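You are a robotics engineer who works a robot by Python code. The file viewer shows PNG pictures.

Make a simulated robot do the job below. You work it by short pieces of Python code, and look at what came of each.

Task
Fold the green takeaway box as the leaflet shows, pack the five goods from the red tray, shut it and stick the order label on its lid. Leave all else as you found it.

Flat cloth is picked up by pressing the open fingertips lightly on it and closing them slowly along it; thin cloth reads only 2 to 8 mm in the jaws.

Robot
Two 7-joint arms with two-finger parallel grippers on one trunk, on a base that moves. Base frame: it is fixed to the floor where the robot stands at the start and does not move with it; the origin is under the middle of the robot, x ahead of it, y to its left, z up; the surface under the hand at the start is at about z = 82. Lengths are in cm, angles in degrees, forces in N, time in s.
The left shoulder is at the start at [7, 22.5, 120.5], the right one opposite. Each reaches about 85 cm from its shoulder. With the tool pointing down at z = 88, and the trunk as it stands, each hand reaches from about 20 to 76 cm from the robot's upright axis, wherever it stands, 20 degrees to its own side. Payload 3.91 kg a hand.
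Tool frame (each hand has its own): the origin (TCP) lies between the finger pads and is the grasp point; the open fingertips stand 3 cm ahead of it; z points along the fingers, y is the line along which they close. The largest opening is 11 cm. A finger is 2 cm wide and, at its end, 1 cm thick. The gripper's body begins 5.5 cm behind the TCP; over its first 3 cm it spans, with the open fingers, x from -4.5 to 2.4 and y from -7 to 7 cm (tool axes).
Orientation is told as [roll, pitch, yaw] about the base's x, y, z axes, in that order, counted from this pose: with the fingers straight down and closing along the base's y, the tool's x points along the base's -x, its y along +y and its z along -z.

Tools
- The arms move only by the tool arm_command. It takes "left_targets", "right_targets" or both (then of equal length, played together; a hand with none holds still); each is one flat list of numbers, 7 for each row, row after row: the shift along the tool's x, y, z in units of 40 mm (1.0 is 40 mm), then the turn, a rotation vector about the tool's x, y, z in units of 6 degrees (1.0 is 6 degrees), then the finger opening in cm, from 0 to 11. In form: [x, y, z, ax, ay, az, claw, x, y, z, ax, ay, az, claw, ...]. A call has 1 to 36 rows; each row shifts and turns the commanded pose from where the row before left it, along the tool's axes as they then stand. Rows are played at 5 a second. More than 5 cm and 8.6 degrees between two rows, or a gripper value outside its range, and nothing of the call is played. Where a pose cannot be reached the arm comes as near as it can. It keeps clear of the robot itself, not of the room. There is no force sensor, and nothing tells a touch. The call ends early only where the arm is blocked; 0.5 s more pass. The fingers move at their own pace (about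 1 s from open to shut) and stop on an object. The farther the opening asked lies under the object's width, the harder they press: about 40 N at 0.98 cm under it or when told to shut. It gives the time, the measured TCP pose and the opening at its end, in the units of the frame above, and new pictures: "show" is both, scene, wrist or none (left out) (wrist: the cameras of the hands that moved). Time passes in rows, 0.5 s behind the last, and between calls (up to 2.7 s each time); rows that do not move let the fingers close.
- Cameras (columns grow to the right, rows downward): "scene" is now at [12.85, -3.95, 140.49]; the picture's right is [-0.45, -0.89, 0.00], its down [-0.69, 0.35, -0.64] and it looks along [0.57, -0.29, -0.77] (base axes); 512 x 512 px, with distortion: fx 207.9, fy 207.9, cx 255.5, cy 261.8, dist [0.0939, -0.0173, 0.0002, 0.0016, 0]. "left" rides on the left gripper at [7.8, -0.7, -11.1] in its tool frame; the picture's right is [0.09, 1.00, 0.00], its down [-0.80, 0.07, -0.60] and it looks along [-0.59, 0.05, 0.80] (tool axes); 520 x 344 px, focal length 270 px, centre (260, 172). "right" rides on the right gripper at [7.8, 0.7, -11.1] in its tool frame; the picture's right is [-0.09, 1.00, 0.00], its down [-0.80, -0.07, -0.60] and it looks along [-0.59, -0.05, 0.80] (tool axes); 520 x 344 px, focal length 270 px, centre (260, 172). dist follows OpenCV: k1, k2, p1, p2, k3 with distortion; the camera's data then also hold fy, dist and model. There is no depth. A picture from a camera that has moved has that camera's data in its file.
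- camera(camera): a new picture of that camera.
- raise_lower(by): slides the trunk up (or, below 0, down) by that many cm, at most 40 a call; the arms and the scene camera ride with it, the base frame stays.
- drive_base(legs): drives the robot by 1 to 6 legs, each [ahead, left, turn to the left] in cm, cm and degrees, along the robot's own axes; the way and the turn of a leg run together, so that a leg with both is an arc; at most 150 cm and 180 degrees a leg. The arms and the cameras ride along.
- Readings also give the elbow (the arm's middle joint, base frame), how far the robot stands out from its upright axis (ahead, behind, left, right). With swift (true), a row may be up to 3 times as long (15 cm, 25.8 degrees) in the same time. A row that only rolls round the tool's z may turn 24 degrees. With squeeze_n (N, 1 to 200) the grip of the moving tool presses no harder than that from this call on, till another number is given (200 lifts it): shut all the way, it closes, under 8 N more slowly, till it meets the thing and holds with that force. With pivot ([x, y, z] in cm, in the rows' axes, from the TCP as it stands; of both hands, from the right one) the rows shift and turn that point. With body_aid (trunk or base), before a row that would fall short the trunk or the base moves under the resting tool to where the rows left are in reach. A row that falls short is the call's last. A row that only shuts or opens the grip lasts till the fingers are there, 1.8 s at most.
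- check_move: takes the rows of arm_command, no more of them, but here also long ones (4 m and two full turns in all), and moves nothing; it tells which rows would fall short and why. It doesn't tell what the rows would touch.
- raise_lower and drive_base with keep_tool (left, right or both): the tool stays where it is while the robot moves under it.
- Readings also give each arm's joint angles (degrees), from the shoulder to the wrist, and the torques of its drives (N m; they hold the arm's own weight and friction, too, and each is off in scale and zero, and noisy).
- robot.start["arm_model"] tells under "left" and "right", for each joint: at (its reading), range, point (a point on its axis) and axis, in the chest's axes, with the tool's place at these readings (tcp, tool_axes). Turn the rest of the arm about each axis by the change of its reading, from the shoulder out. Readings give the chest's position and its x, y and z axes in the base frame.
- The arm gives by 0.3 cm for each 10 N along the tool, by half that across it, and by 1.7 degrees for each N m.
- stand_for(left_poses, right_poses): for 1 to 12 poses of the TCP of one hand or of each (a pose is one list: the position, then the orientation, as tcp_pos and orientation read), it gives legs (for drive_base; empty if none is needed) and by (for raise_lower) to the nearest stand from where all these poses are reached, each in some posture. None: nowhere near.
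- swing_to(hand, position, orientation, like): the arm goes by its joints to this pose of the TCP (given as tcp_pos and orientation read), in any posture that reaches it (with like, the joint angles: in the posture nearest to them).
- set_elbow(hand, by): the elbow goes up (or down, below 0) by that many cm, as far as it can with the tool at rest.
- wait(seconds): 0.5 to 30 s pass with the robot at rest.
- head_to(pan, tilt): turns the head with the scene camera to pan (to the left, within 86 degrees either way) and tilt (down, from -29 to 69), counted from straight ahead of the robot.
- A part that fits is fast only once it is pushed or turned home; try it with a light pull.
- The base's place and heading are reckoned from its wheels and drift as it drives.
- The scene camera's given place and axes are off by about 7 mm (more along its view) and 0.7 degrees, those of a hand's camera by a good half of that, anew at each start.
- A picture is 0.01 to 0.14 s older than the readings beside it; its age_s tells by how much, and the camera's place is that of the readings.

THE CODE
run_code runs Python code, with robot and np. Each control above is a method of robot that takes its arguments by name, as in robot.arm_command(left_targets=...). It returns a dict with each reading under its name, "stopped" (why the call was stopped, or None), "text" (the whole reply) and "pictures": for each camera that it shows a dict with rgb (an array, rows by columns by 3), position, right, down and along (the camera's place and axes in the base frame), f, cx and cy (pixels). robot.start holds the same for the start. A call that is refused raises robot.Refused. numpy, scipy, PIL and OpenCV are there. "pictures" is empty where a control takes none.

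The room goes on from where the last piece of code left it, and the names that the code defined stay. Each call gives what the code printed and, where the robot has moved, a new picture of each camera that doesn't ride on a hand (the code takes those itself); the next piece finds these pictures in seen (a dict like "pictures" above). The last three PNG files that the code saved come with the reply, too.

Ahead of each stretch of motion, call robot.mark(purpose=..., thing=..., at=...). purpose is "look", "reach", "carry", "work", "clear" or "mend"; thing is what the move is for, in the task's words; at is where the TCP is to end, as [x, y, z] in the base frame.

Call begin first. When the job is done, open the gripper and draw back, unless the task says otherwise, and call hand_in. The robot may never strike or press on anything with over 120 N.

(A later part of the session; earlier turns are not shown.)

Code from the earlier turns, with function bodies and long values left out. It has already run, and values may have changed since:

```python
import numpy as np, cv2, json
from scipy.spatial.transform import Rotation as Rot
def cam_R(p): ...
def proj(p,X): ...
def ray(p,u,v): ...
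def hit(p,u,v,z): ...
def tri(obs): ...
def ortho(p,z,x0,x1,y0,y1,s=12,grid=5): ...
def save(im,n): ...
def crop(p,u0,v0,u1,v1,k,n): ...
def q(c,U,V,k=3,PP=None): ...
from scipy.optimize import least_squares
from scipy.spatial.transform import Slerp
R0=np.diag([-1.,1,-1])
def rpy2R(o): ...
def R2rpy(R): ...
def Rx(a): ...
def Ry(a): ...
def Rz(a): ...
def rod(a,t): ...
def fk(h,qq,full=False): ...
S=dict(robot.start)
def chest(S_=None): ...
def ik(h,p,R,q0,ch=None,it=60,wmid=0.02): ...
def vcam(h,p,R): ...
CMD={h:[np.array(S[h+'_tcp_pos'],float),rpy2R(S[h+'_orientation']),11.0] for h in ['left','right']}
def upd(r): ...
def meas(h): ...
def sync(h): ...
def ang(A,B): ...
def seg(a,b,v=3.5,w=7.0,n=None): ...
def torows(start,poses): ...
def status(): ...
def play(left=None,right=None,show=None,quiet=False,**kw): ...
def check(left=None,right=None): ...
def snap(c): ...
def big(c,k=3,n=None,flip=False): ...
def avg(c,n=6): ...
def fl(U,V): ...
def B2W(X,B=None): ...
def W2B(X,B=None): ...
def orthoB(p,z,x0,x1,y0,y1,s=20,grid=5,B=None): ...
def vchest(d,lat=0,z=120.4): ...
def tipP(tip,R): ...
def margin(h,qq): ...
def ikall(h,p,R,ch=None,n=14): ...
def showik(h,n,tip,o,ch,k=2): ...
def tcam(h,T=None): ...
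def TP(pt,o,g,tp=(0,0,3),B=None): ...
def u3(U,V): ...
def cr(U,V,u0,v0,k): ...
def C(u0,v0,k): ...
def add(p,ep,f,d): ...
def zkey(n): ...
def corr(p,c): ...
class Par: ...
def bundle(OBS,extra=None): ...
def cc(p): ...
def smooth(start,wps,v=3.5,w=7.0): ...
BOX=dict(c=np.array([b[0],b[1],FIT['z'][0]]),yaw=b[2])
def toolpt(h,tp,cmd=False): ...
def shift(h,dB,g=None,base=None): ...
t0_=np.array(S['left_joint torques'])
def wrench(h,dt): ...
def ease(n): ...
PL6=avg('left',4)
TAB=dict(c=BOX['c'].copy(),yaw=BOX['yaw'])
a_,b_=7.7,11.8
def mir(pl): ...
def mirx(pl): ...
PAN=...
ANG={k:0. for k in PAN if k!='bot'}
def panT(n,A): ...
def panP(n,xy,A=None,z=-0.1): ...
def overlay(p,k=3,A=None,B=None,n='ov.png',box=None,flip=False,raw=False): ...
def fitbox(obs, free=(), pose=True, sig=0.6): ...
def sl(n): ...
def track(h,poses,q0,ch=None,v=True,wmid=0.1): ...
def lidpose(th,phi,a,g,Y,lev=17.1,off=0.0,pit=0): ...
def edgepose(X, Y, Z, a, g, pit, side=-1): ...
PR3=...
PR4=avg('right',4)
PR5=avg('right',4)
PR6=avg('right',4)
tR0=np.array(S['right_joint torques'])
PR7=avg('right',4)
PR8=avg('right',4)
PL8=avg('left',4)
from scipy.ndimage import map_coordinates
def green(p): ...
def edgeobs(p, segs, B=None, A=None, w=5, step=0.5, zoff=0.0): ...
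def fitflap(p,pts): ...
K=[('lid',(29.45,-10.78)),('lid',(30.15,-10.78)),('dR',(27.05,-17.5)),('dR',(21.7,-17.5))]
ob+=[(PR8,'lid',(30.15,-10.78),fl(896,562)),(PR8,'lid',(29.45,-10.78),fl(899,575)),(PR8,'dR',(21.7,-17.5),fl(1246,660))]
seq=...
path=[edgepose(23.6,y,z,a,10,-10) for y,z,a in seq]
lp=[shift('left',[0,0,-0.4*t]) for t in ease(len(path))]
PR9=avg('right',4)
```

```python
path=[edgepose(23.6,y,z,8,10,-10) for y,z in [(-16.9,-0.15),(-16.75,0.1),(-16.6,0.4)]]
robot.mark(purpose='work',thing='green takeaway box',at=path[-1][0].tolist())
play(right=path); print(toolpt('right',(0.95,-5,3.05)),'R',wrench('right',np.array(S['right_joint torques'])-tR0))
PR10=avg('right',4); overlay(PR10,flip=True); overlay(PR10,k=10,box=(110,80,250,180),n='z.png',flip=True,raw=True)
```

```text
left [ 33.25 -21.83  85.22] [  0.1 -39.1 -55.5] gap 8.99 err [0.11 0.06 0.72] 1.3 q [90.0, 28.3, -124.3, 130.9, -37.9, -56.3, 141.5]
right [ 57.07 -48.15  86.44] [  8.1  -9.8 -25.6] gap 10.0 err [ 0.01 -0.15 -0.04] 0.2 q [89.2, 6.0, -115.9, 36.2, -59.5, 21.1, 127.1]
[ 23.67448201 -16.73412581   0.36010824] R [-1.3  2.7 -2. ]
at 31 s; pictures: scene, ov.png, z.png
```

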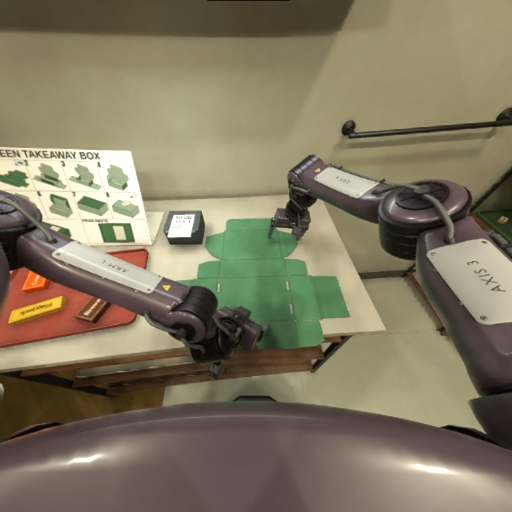

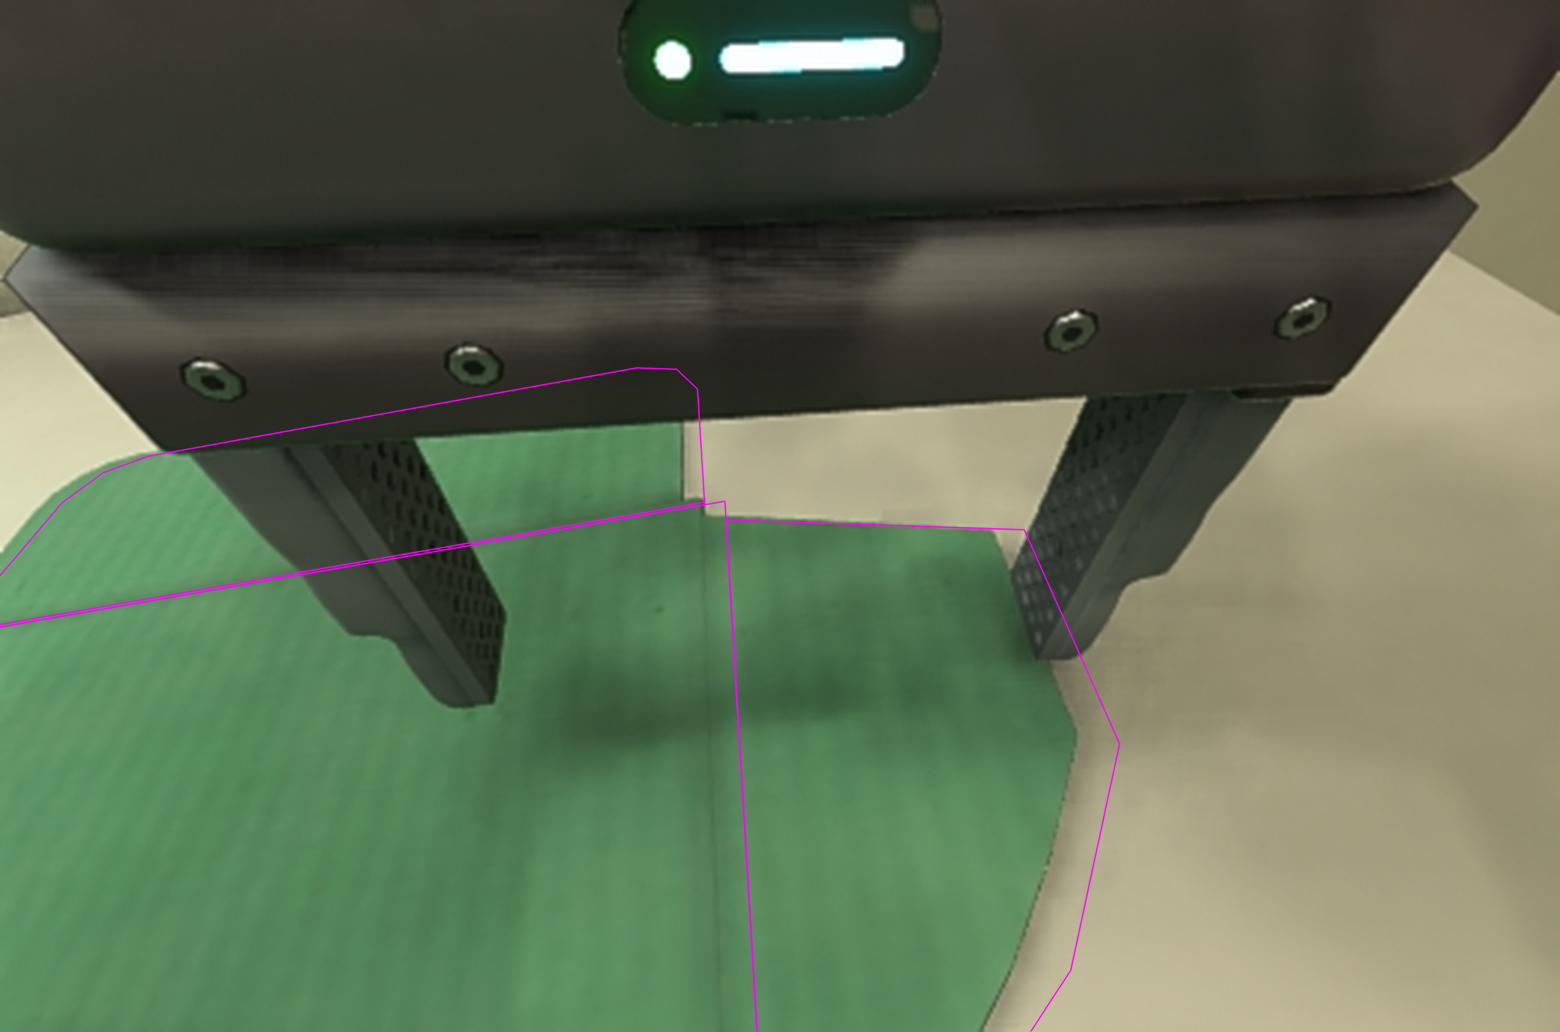

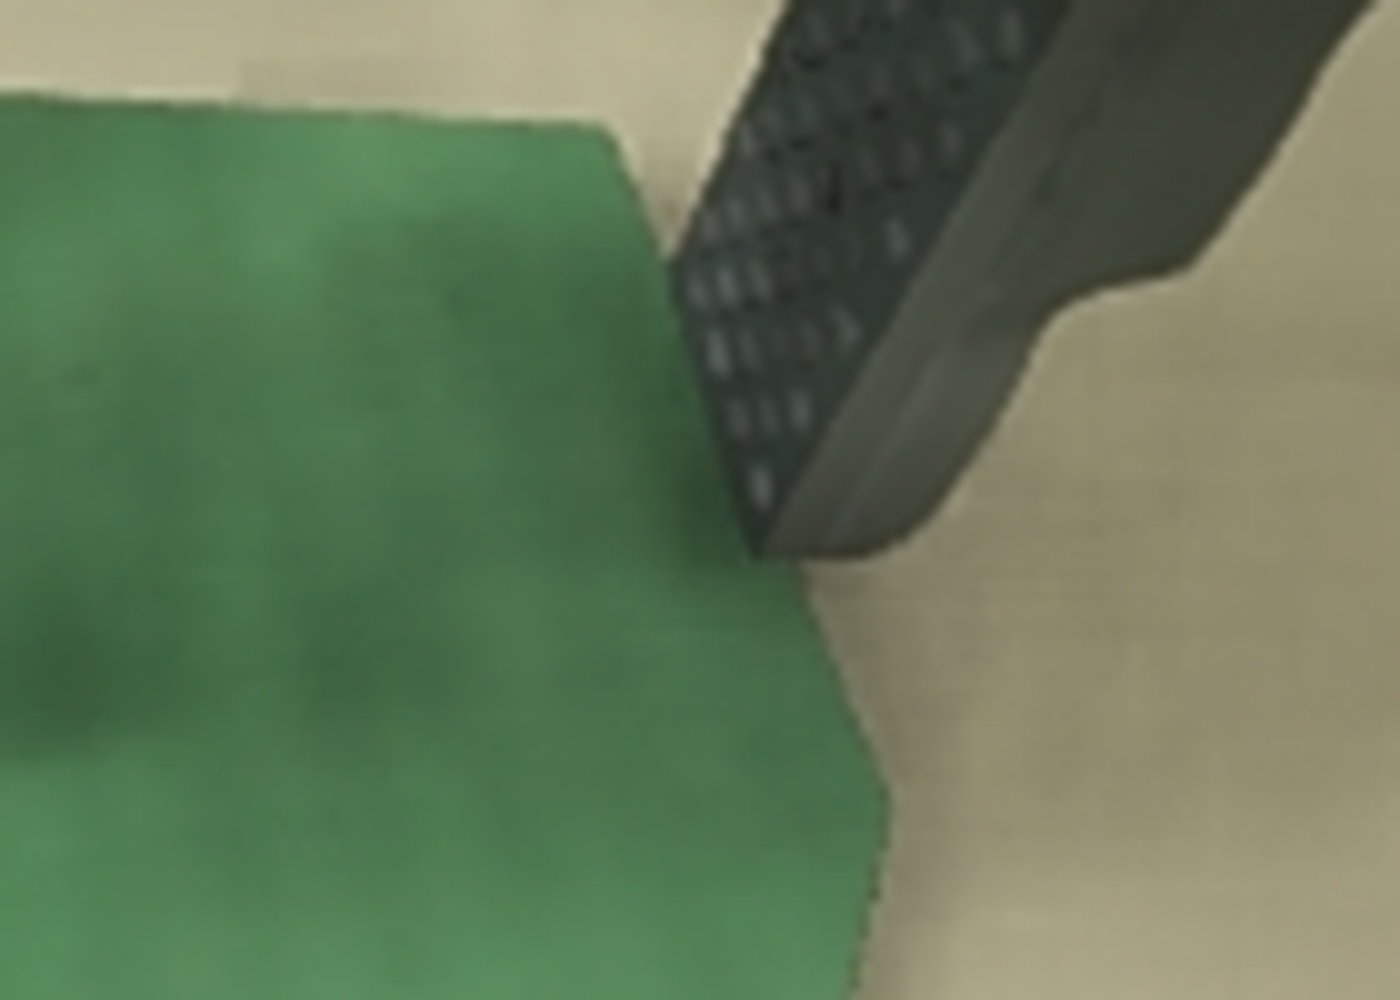

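```python
PL9=avg('left',4); overlay(PL9,flip=True)
from matplotlib.path import Path as MP
```

```text
Traceback (most recent call last):
  File "code32", line 3, in <module>
    from matplotlib.path import Path as MP
ModuleNotFoundError: No module named 'matplotlib'
at 31 s; pictures: ov.png
```

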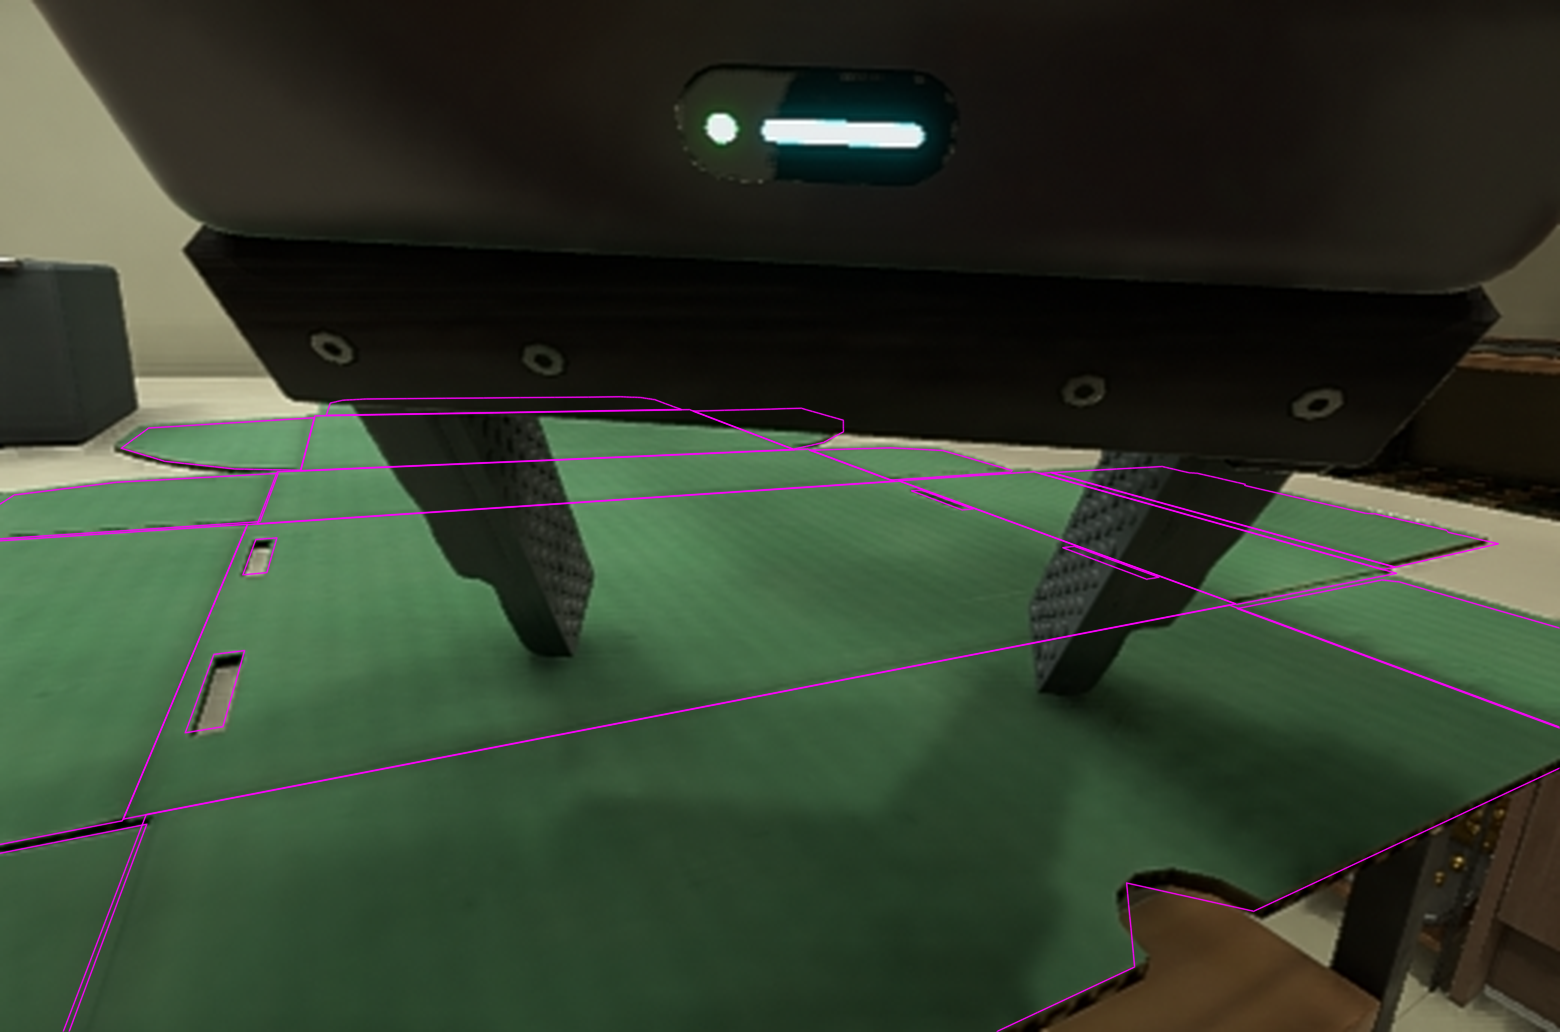

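```python
def boxpts(x0,x1,y0,y1,z0,z1,s=0.7):
    g=[np.linspace(a,b,max(2,int(np.ceil((b-a)/s))+1)) for a,b in[(x0,x1),(y0,y1),(z0,z1)]]
    Pp=np.stack(np.meshgrid(*g,indexing='ij'),-1); m=np.ones(Pp.shape[:3],bool); m[1:-1,1:-1,1:-1]=False; return Pp[m]
def cyl(r,z0,z1): return np.array([[r*np.cos(t),r*np.sin(t),z] for t in np.linspace(0,2*np.pi,28,endpoint=False) for z in np.arange(z0,z1+.1,1.0)])
BODY=np.vstack([boxpts(-2.4,2.4,-7,7,-11.5,-5.5,1),boxpts(-4.5,-2.4,-2.5,2.5,-11.5,-5.5,1)])
WR=cyl(4.6,-24,-11.5); CAMP=np.vstack([boxpts(6.8,10.8,-2.3,2.3,-14.5,-9.8,1),boxpts(3,8,-1,1,-16,-13,1)])
def gparts(g):
    f=np.vstack([boxpts(-1,1,g/2,g/2+0.9,0,3.05,0.5),boxpts(-1,1,g/2,g/2+1.6,-5.5,0,0.7)])
    return {'f+':f,'f-':f*[1,-1,1],'body':BODY,'wrist':WR,'cam':CAMP}
def gworld(pose): return {k:W2B(pose[0]+v@pose[1].T) for k,v in gparts(pose[2]).items()}
def polydist(xy,pl):
    pl=np.array(pl); a=pl; b=np.roll(pl,-1,0); d=b-a
    t=np.clip(((xy[:,None]-a)*d).sum(-1)/((d*d).sum(-1)+1e-12),0,1); dist=np.linalg.norm(xy[:,None]-(a+t[...,None]*d),axis=-1).min(1)
    y=xy[:,1:2]; x=xy[:,0:1]; cond=((a[:,1]>y)!=(b[:,1]>y))&(x<(b[:,0]-a[:,0])*(y-a[:,1])/(b[:,1]-a[:,1]+1e-12)+a[:,0])
    return np.where(cond.sum(1)%2==1,0,dist)
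def clear(pose,A=None,thr=1.0,other=None,skip=()):
    G=gworld(pose); out=[]
    for n,v in PAN.items():
        if n in skip: continue
        R,t=panT(n,A or ANG)
        for k,X in G.items():
            L=(X-t)@R; m=np.abs(L[:,2]+0.1)<thr+0.2
            if m.any():
                d=np.hypot(polydist(L[m,:2],v[3]),L[m,2]+0.1).min()-0.1
                if d<thr: out.append(f'{k}/{n} {d:.1f}')
    for k,X in G.items():
        T=W2B(B2W(X),TAB); dz=T[:,2]+0.2; dx=-(T[:,0]+22.35+0.091*T[:,1]); dy=-(T[:,1]+33.85-0.098*T[:,0]); e=np.maximum(dx,dy)
        d=np.where((dz>0)&(e>0),np.hypot(dz,e),np.maximum(dz,e)).min()
        if d<thr: out.append(f'{k}/table {d:.1f}')
    if other is not None:
        from scipy.spatial import cKDTree
        d=cKDTree(np.vstack(list(G.values()))).query(np.vstack(list(gworld(other).values())))[0].min()
        if d<4: out.append(f'hands {d:.1f}')
    return out
def rep(path,As=None,other=None,thr=1.0,skip=()):
    for i,p in enumerate(path):
        o=other if other is None or not isinstance(other[0],list) else other[min(i,len(other)-1)]
        c=clear(p,None if As is None else dict(ANG,**As[i]),thr,o,skip)
        if c: print(' ',i,', '.join(c))
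print('ok')
```

```text
ok
at 31 s; pictures: none, as the robot has not moved
```

```python
ob=[(PL9,'bot',sl(n),fl(*uv)) for n,uv in {'so FL':(207,733),'si FL':(229,654),'si BL':(255,574),'so BL':(263,540),'slit FL':(145,821),'slit FR':(1233,601),'so BR':(914,489),'si BR':(964,505),'wo FR':(1488,540)}.items()]
ob+=[(PR10,'lid',(30.15,-10.78),fl(703,498)),(PR10,'lid',(29.45,-10.78),fl(706,515)),(PR10,'dR',(21.7,-17.5),fl(1076,732)),(PR10,'dR',(27.05,-17.5),fl(992,531))]
fitbox(ob,free=['dR']); print(W2B(BOX['c'],TAB),BOX['yaw']-TAB['yaw'])
def cmdB(h): return W2B(CMD[h][0]),Rz(-BOX['yaw'])@CMD[h][1]
def spline(start,wps,v=3.5,w=7.0,ease_end=True):
    # rounded path through waypoints, resampled to even rows
    pts=[start]+list(wps); d=[max(np.linalg.norm(b[0]-a[0])/v,ang(a[1],b[1])/w,0.3) for a,b in zip(pts,pts[1:])]
    t=np.r_[0,np.cumsum(d)]
    from scipy.interpolate import PchipInterpolator as PI
    Pp=PI(t,np.array([np.r_[W2B(p[0]),p[2]] for p in pts])); SL=Slerp(t,Rot.from_matrix([p[1] for p in pts]))
    n=int(np.ceil(t[-1]*1.05))+(1 if ease_end else 0)
    for _ in range(10):
        s=np.arange(1,n+1)/n
        if ease_end and n>2:
            wt=np.ones(n); wt[-1]=0.45; wt[0]=0.7; s=np.cumsum(wt)/wt.sum()
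        tt=np.minimum(s*t[-1],t[-1]); X=Pp(tt); out=[[B2W(x[:3]),R,x[3]] for x,R in zip(X,SL(tt).as_matrix())]
        if all(np.linalg.norm(b[0]-a[0])<4.9 and ang(a[1],b[1])<8.4 for a,b in zip([start]+out,out)): break
        n+=1
    return out
def fwpose(X,Z,a,g,Y=6.5,lean=0):
    return TP([X,Y,Z],Ry(-a)@Rx(-lean)@Rz(-90)@R0,g,(0,-g/2,3.05))
def fwarc(th,r,a,g,Y=6.5,off=0.1):
    t=np.radians(th); return fwpose(-a_-r*np.cos(t)-off*np.sin(t),-0.1+r*np.sin(t)-off*np.cos(t),a,g,Y)
def holdpose(h,X,Y,Z,tilt,g,pit=0):
    s=1 if h=='left' else -1
    return TP([X,Y,Z],Rx(-s*tilt)@Ry(pit)@R0,g,(0.95 if pit<0 else 0,s*(g/2+0.7),3.05))
LP1=spline(CMD['left'],[shift('left',[-0.3,0,2.2]),fwpose(-17.5,1.6,40,7),fwpose(-17.2,-1.0,40,7),fwpose(-15.6,-1.7,40,7),fwpose(-14.3,-1.7,40,7)])
RP1=spline(CMD['right'],[shift('right',[-1,0,2.5]),holdpose('right',2,-7,3,20,8,-5),holdpose('right',0,-6.5,0.8,20,8,-5)])
print(len(LP1),len(RP1)); rep(LP1,other=RP1); print('R'); rep(RP1)
FA=[(4,6.6,40,7,1.1),(14,6.4,40,7,0.9),(26,6.1,40,7,0.7),(38,5.8,40,7,0.4),(50,5.5,38,7,0.15),(62,5.4,32,6.5,0.1),(74,5.4,25,6,0.1),(86,5.4,18,5.5,0.1),(97,5.4,11,5,0.1),(105,5.4,5,5,0.1)]
LP2=[fwarc(t,r,a,g,off=o) for t,r,a,g,o in FA]; print('fold'); rep(LP2,[dict(fw=f[0]) for f in FA],other=RP1[-1])
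check(left=LP1+LP2); check(right=RP1)
```

```text
shift [0.02 0.04 1.02] {'dR': (np.float64(2.1), np.float64(0.6))} res [0.5 0.7 1.8 1.1 1.8 1.6 1.2 1.2 1.9 0.6 1.3 4.  1.7]
[-9.84541081  0.66696735  0.        ] 2.8185526473398212
14 10
  13 f-/fw 0.2
R
  9 f-/bot 0.7, f-/table 0.9
fold
  0 f-/fw 0.1
  1 f-/fw 0.0
  2 f-/fw 0.1
  3 f-/fw -0.1
  4 f-/fw -0.0
  5 f-/fw -0.0
  6 f-/fw -0.0
  7 f-/fw -0.0, hands 3.5
  8 f-/fw -0.0, hands 1.8
  9 f-/fw -0.0, hands 0.9
left hand would fall short: row 7, 8, 9, 10, 11, 12 (row 7: the arm would meet the robot's body; short by 0.9 cm and 5.0 degrees; another posture of the arm reaches the last pose; with body_aid the robot looks for a place from which the rows are in reach)
every row is in reach
at 31 s; pictures: scene
```

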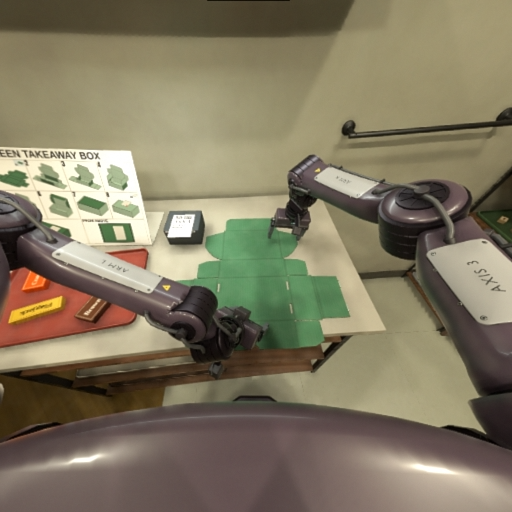

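```python
def fwarc(th,r,a,g,Y=6.5,off=0.1,lean=0):
    t=np.radians(th); return fwpose(-a_-r*np.cos(t)-off*np.sin(t),-0.1+r*np.sin(t)-off*np.cos(t),a,g,Y,lean)
for a0,ln,g in [(32,15,9),(28,15,9),(32,25,9),(36,25,9)]:
    LP1=spline(CMD['left'],[shift('left',[0.3,0.3,2.2]),fwpose(-16.6,1.3,a0,g,lean=ln),fwpose(-16.4,-1.0,a0,g,lean=ln),fwpose(-15.3,-2.0,a0,g,lean=ln),fwpose(-14.3,-2.1,a0,g,lean=ln)])
    FA=[(4,6.6,a0,g,1.5),(14,6.4,a0,g,1.2),(26,6.1,a0,g,0.95),(38,5.8,a0,g-1,0.6),(50,5.5,a0,g-2,0.3),(62,5.4,a0-3,6.5,0.1),(74,5.4,23,6,0.1),(86,5.4,17,5.5,0.1),(97,5.4,11,5,0.1),(105,5.4,5,5,0.1)]
    LP2=[fwarc(t,r,a,g_,off=o,lean=ln) for t,r,a,g_,o in FA]
    print(a0,ln,len(LP1)); rep(LP1,other=RP1); rep(LP2,[dict(fw=f[0]) for f in FA],other=RP1[-1],skip=['fw'])
    check(left=LP1+LP2)
```

```text
32 15 13
  12 f-/fw 0.2
  7 hands 3.9
  8 hands 3.6
  9 hands 3.4
every row is in reach
28 15 13
  12 f-/fw 0.0
  7 hands 3.9
  8 hands 3.6
  9 hands 3.4
every row is in reach
32 25 13
  12 f-/fw 0.2
  7 hands 3.9
  8 hands 3.6
  9 hands 3.6
left hand would fall short: row 8, 9, 10 (row 8: joint 4 at its end (1 is at the shoulder); short by 0.6 cm and 3.0 degrees; another posture of the arm reaches the last pose; with body_aid the robot looks for a place from which the rows are in reach)
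36 25 13
  12 f-/fw 0.3
  7 hands 3.9
  8 hands 3.6
  9 hands 3.6
left hand would fall short: row 8, 9, 10, 11, 16, 17, 18 (row 8: joint 4 at its end (1 is at the shoulder); short by 1.0 cm and 6.0 degrees; another posture of the arm reaches the last pose; with body_aid the robot looks for a place from which the rows are in reach)
at 31 s; pictures: scene
```

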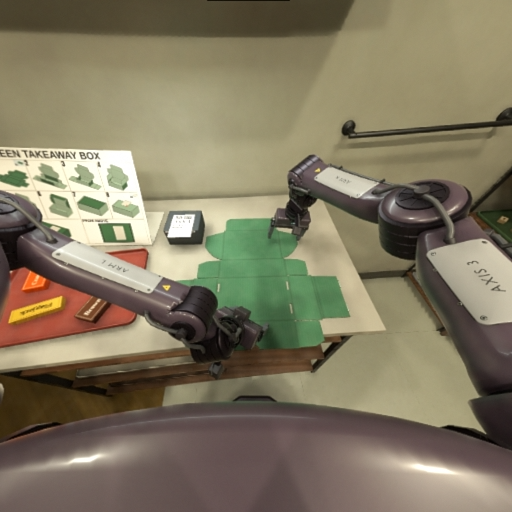

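```python
a0,ln,g=32,15,9
LP1=spline(CMD['left'],[shift('left',[0.3,0.3,2.4]),fwpose(-16.6,1.4,a0,g,lean=ln),fwpose(-16.4,-1.0,a0,g,lean=ln),fwpose(-15.3,-2.0,a0,g,lean=ln),fwpose(-14.3,-2.1,a0,g,lean=ln)])
RP1=spline(CMD['right'],[shift('right',[-1,0,2.5]),holdpose('right',2,-7.2,3,22,8,-5),holdpose('right',0,-7,0.7,22,8,-5)])
RP1+=[holdpose('right',0,-7,z,22,8,-5) for z in(0.2,-0.15,-0.35)]
rep(LP1,other=RP1)
robot.mark(purpose='reach',thing='green takeaway box',at=LP1[-1][0].tolist())
play(left=LP1,right=RP1)
print(toolpt('left',(0,-4.5,3.05)),toolpt('right',(0.95,-4.7,3.05)))
PL10=avg('left',4); overlay(PL10,flip=True); PR11=avg('right',4); overlay(PR11,flip=True,n='ov2.png')
```

```text
12 f-/fw 0.2
left [ 32.23 -15.7   85.07] [  32.9  -12.7 -121.6] gap 9.04 err [ 0.18 -0.11  0.04] 0.2 q [82.8, 40.1, -119.0, 138.8, -48.3, -60.5, 77.1]
right [ 39.22 -31.    86.91] [ 21.5  -4.8 -25. ] gap 7.95 err [-0.12 -0.18  0.36] 0.6 q [86.4, 36.9, -102.0, 106.0, -55.5, -2.4, 154.8]
[-14.09676471   6.47142749  -2.06112948] [-0.01501331 -7.25686138  0.03771386]
at 35 s; pictures: scene, ov.png, ov2.png
```

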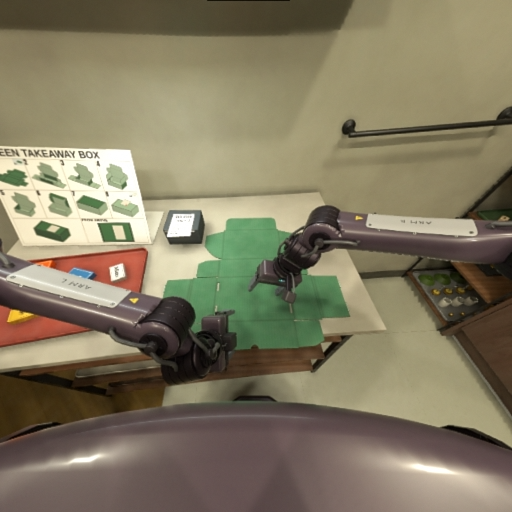

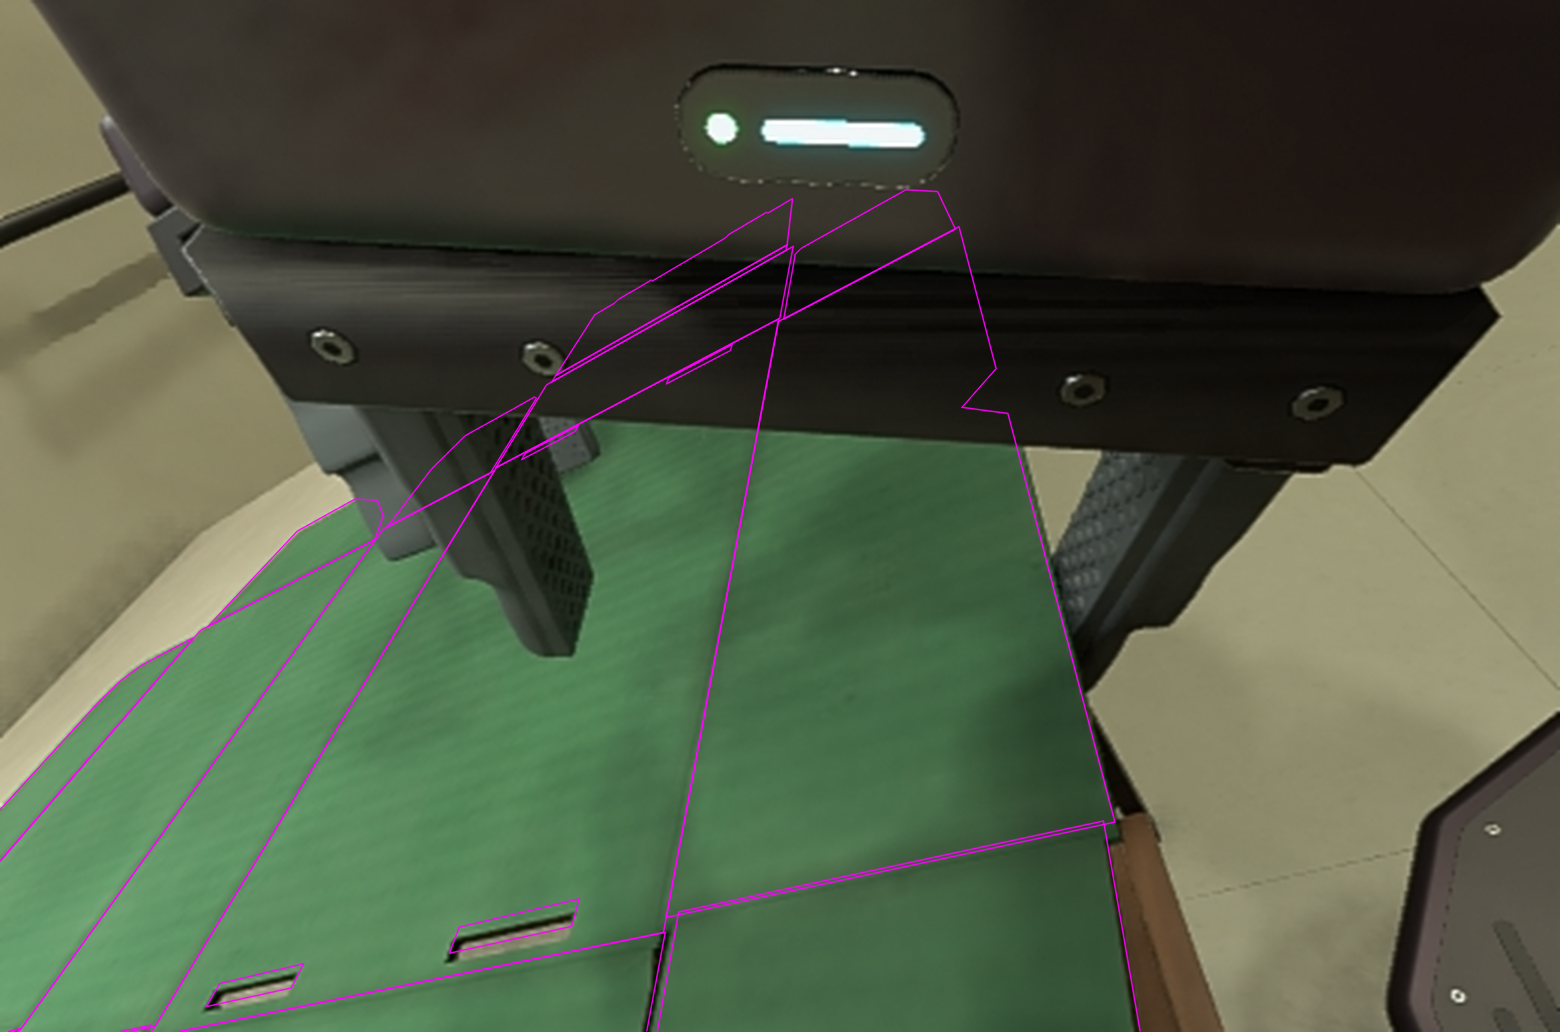

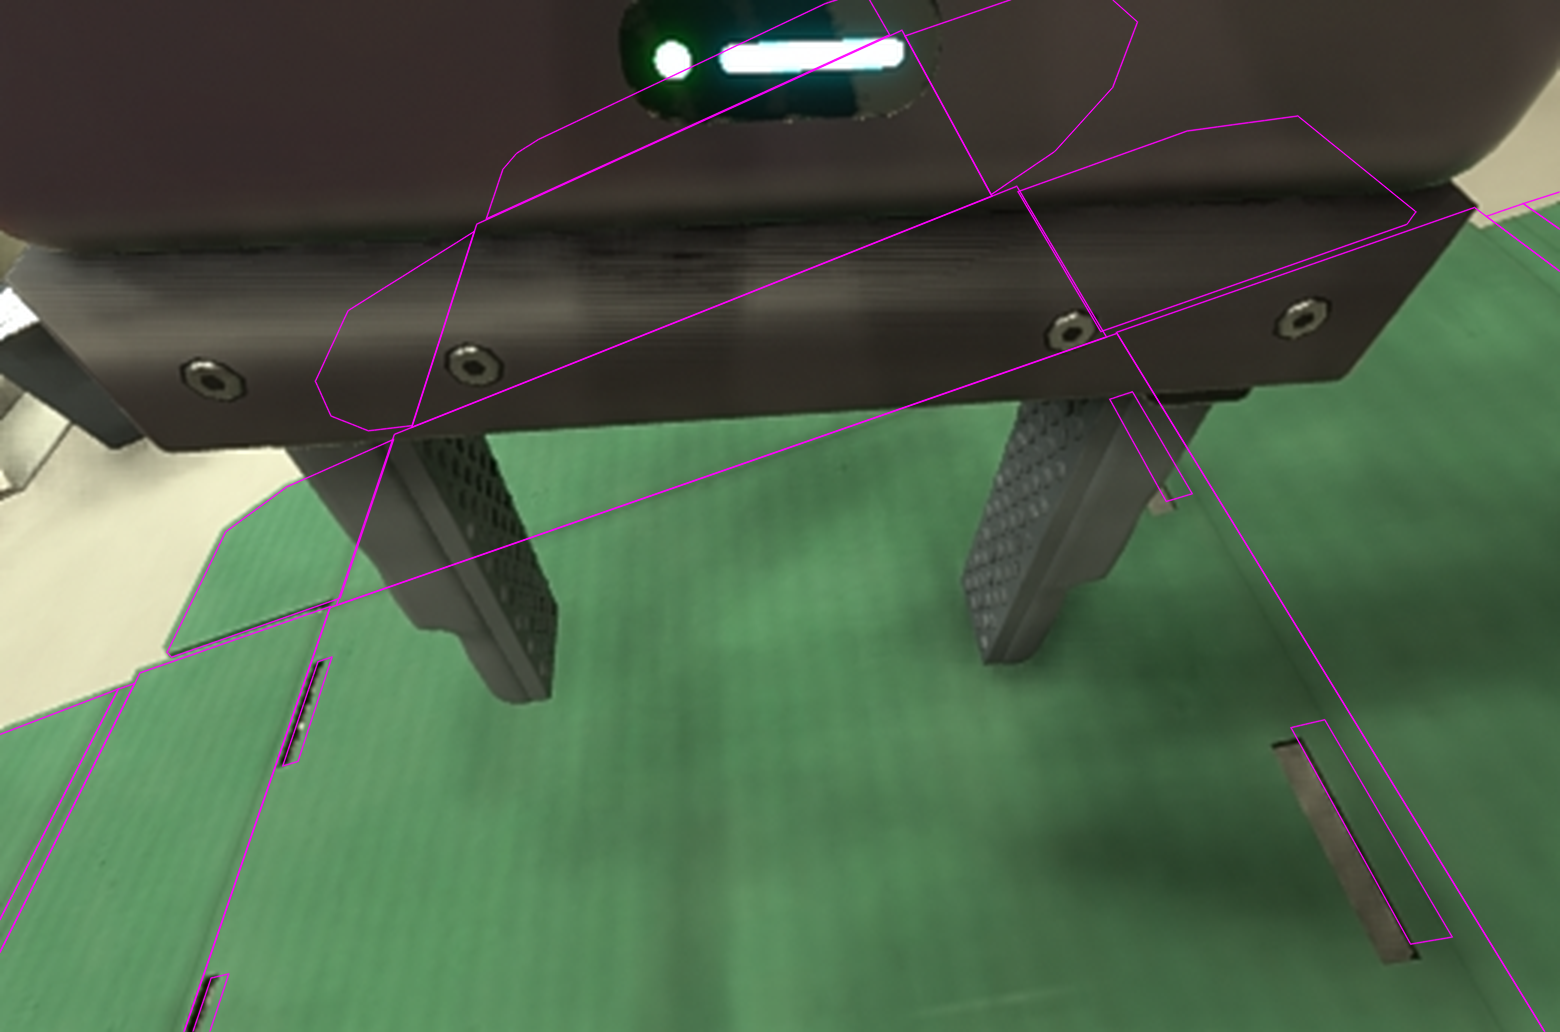

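```python
ob=[(PL10,'bot',sl(n),fl(*uv)) for n,uv in {'so FL':(573,920),'si FL':(451,951),'si BL':(297,980),'so BL':(212,1002)}.items()]
ob+=[(PR11,'bot',sl(n),fl(*uv)) for n,uv in {'si FR':(1287,742),'so FR':(1403,959),'si BR':(1163,510),'so BL':(319,661),'si BL':(286,765),'si FL':(211,977)}.items()]
fitbox(ob)
FA=[(4,6.6,32,9,1.5),(14,6.4,32,9,1.2),(26,6.1,32,9,0.95),(38,5.8,32,8,0.6),(50,5.5,32,7,0.3),(62,5.4,29,6.5,0.1),(74,5.4,23,6,0.1),(86,5.4,17,6,0.1),(97,5.4,11,6,0.1),(106,5.4,6,6,0.1)]
LP2=[fwarc(t,r,a,g_,off=o,lean=15) for t,r,a,g_,o in FA]
LP3=[fwpose(-7.4,5.1,4,6,lean=15),fwpose(-8.9,4.8,2,6,lean=15),fwpose(-10.2,4.5,0,6,lean=15)]
robot.mark(purpose='work',thing='green takeaway box',at=LP3[-1][0].tolist())
play(left=LP2+LP3)
ANG['fw']=90
PL11=avg('left',4); overlay(PL11,flip=True); PS3=avg('scene',4); overlay(PS3,k=7,box=(150,200,370,380),n='ov2.png')
```

```text
shift [-0.1   0.23 -0.39] {} res [2.4 0.8 2.5 1.4 3.6 4.7 3.  0.2 1.  0.7]
left [ 36.46 -17.44  89.61] [  -0.2  -14.9 -113.8] gap 5.97 err [-0.11 -0.21 -0.08] 0.2 q [89.1, 43.6, -99.5, 123.6, -67.0, -4.1, 80.6]
right [ 39.37 -31.03  86.77] [ 21.6  -5.1 -25.1] gap 7.95 err [ 0.03 -0.21  0.22] 0.7 q [86.1, 37.0, -102.2, 106.0, -54.9, -2.9, 154.6]
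at 38 s; pictures: scene, ov.png, ov2.png
```

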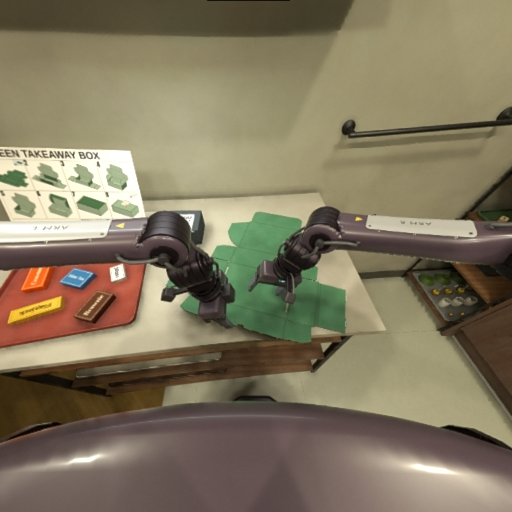

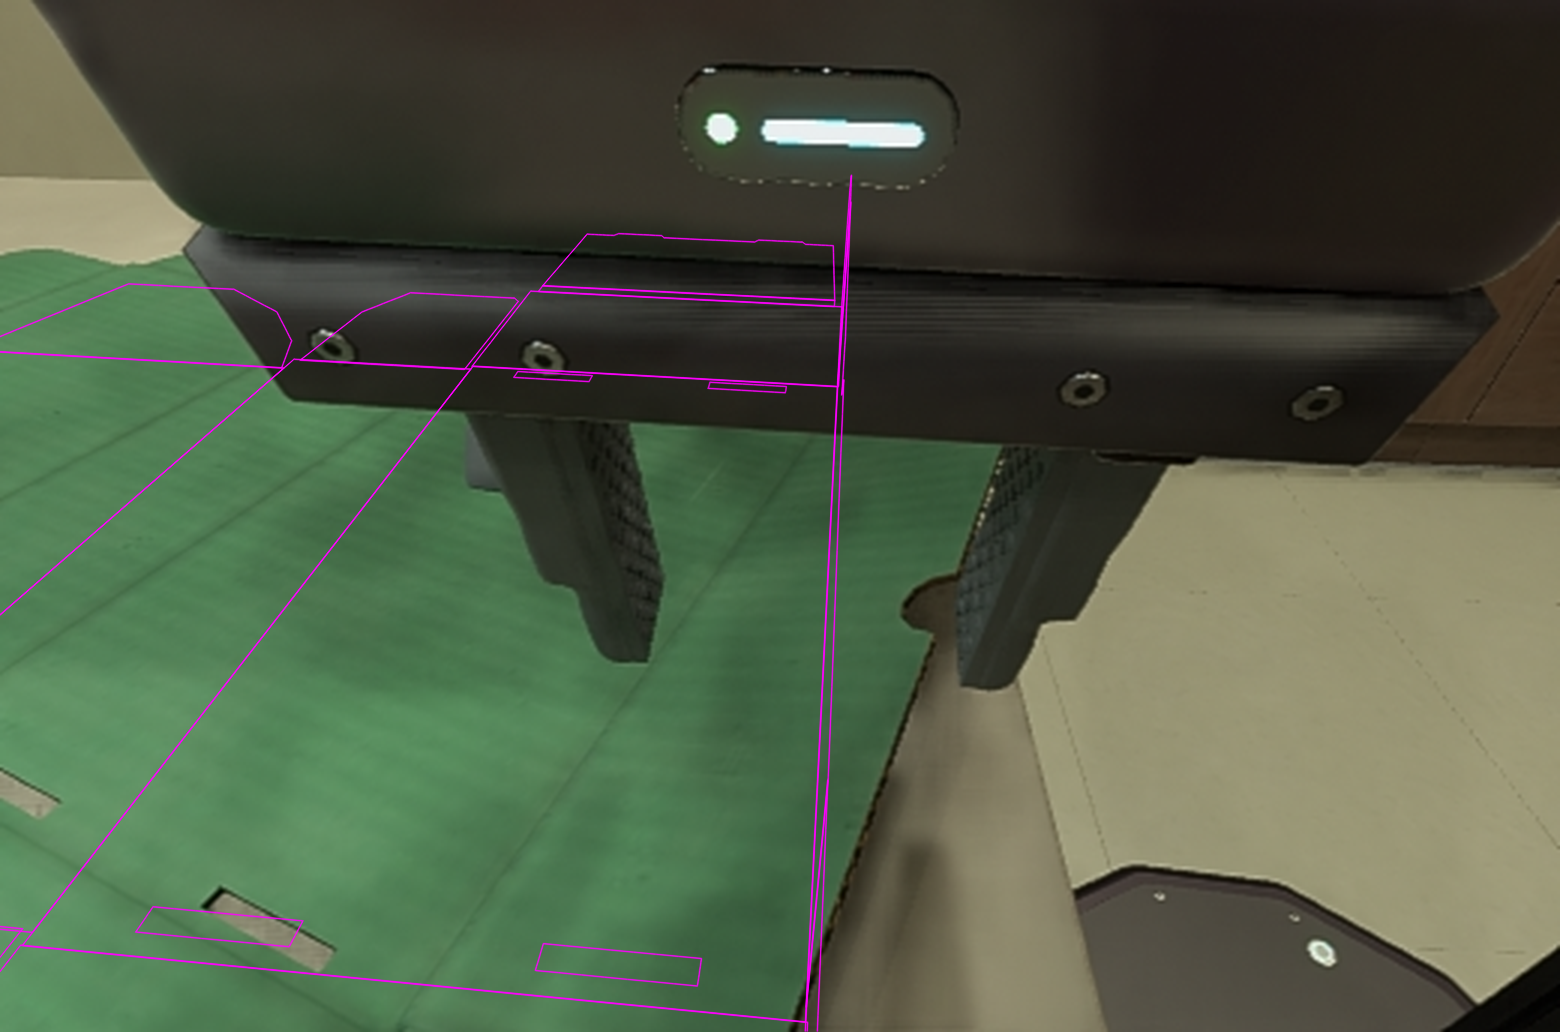

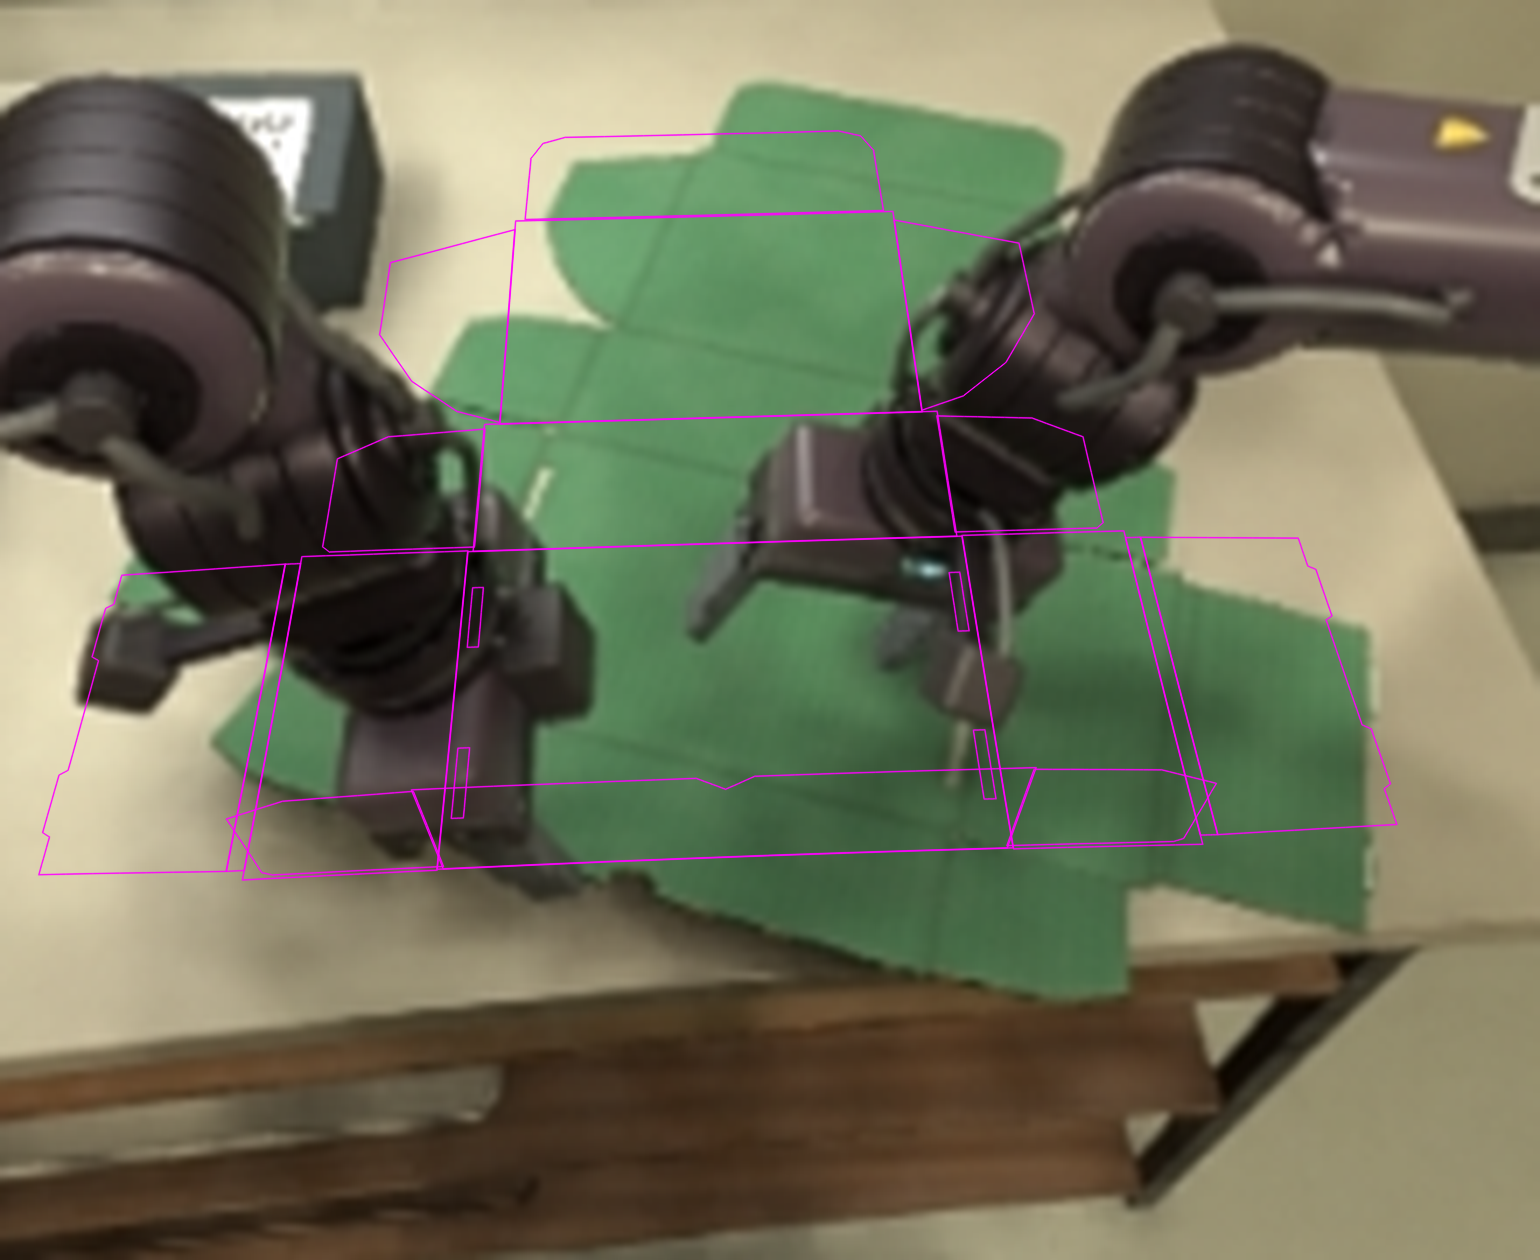

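```python
PR12=avg('right',4)
sc=C(150,200,7)
piv=B2W([0,-7,0]); BOX['yaw']-=17; BOX['c']=piv-Rz(BOX['yaw'])@[0,-7,0]; ANG['fw']=20
ob=[(PL11,'bot',sl('si FL'),fl(212,897)),(PL11,'bot',sl('so FL'),fl(327,961)),(PL11,'bot',sl('si BL'),fl(50,808)),(PL11,'fw',(-15.24,1.09),fl(936,636))]
ob+=[(PS3,'bot',sl(n),sc(*uv)) for n,uv in {'so BL':(546,469),'si BL':(528,517),'so FR':(953,787),'wo BR':(1369,631),'wo FR':(1366,931),'d1 BL':(574,162)}.items()]
ob+=[(PS3,'fw',(-13.48,18.65),sc(213,742)),(PS3,'fw',(-15.24,-11.55),sc(932,971)),(PS3,'fw',(-15.24,-1.09),sc(657,894)),(PS3,'fw',(-13.48,-18.65),sc(1130,990))]
fitbox(ob,free=['fw']); print(W2B(BOX['c'],TAB),BOX['yaw']-TAB['yaw'])
overlay(PL11,flip=True); overlay(PR12,flip=True,n='ov2.png'); overlay(PS3,k=7,box=(150,200,370,380),n='ov3.png')
print(toolpt('right',(0.95,-4.7,3.05)),toolpt('left',(0,-3,3.05)))
```

```text
shift [ 1.57 -0.   -0.69] {'fw': (np.float64(24.3), np.float64(0.5))} res [0.6 0.6 1.1 2.5 0.4 0.6 0.4 0.2 0.7 0.3 1.  1.4 1.4 1.4]
[-6.37421719  0.27551117  0.        ] -15.260865762690013
[-1.06597526 -7.34853275 -0.11083331] [-15.26804527   2.52560265   4.42423421]
at 38 s; pictures: ov.png, ov2.png, ov3.png
```

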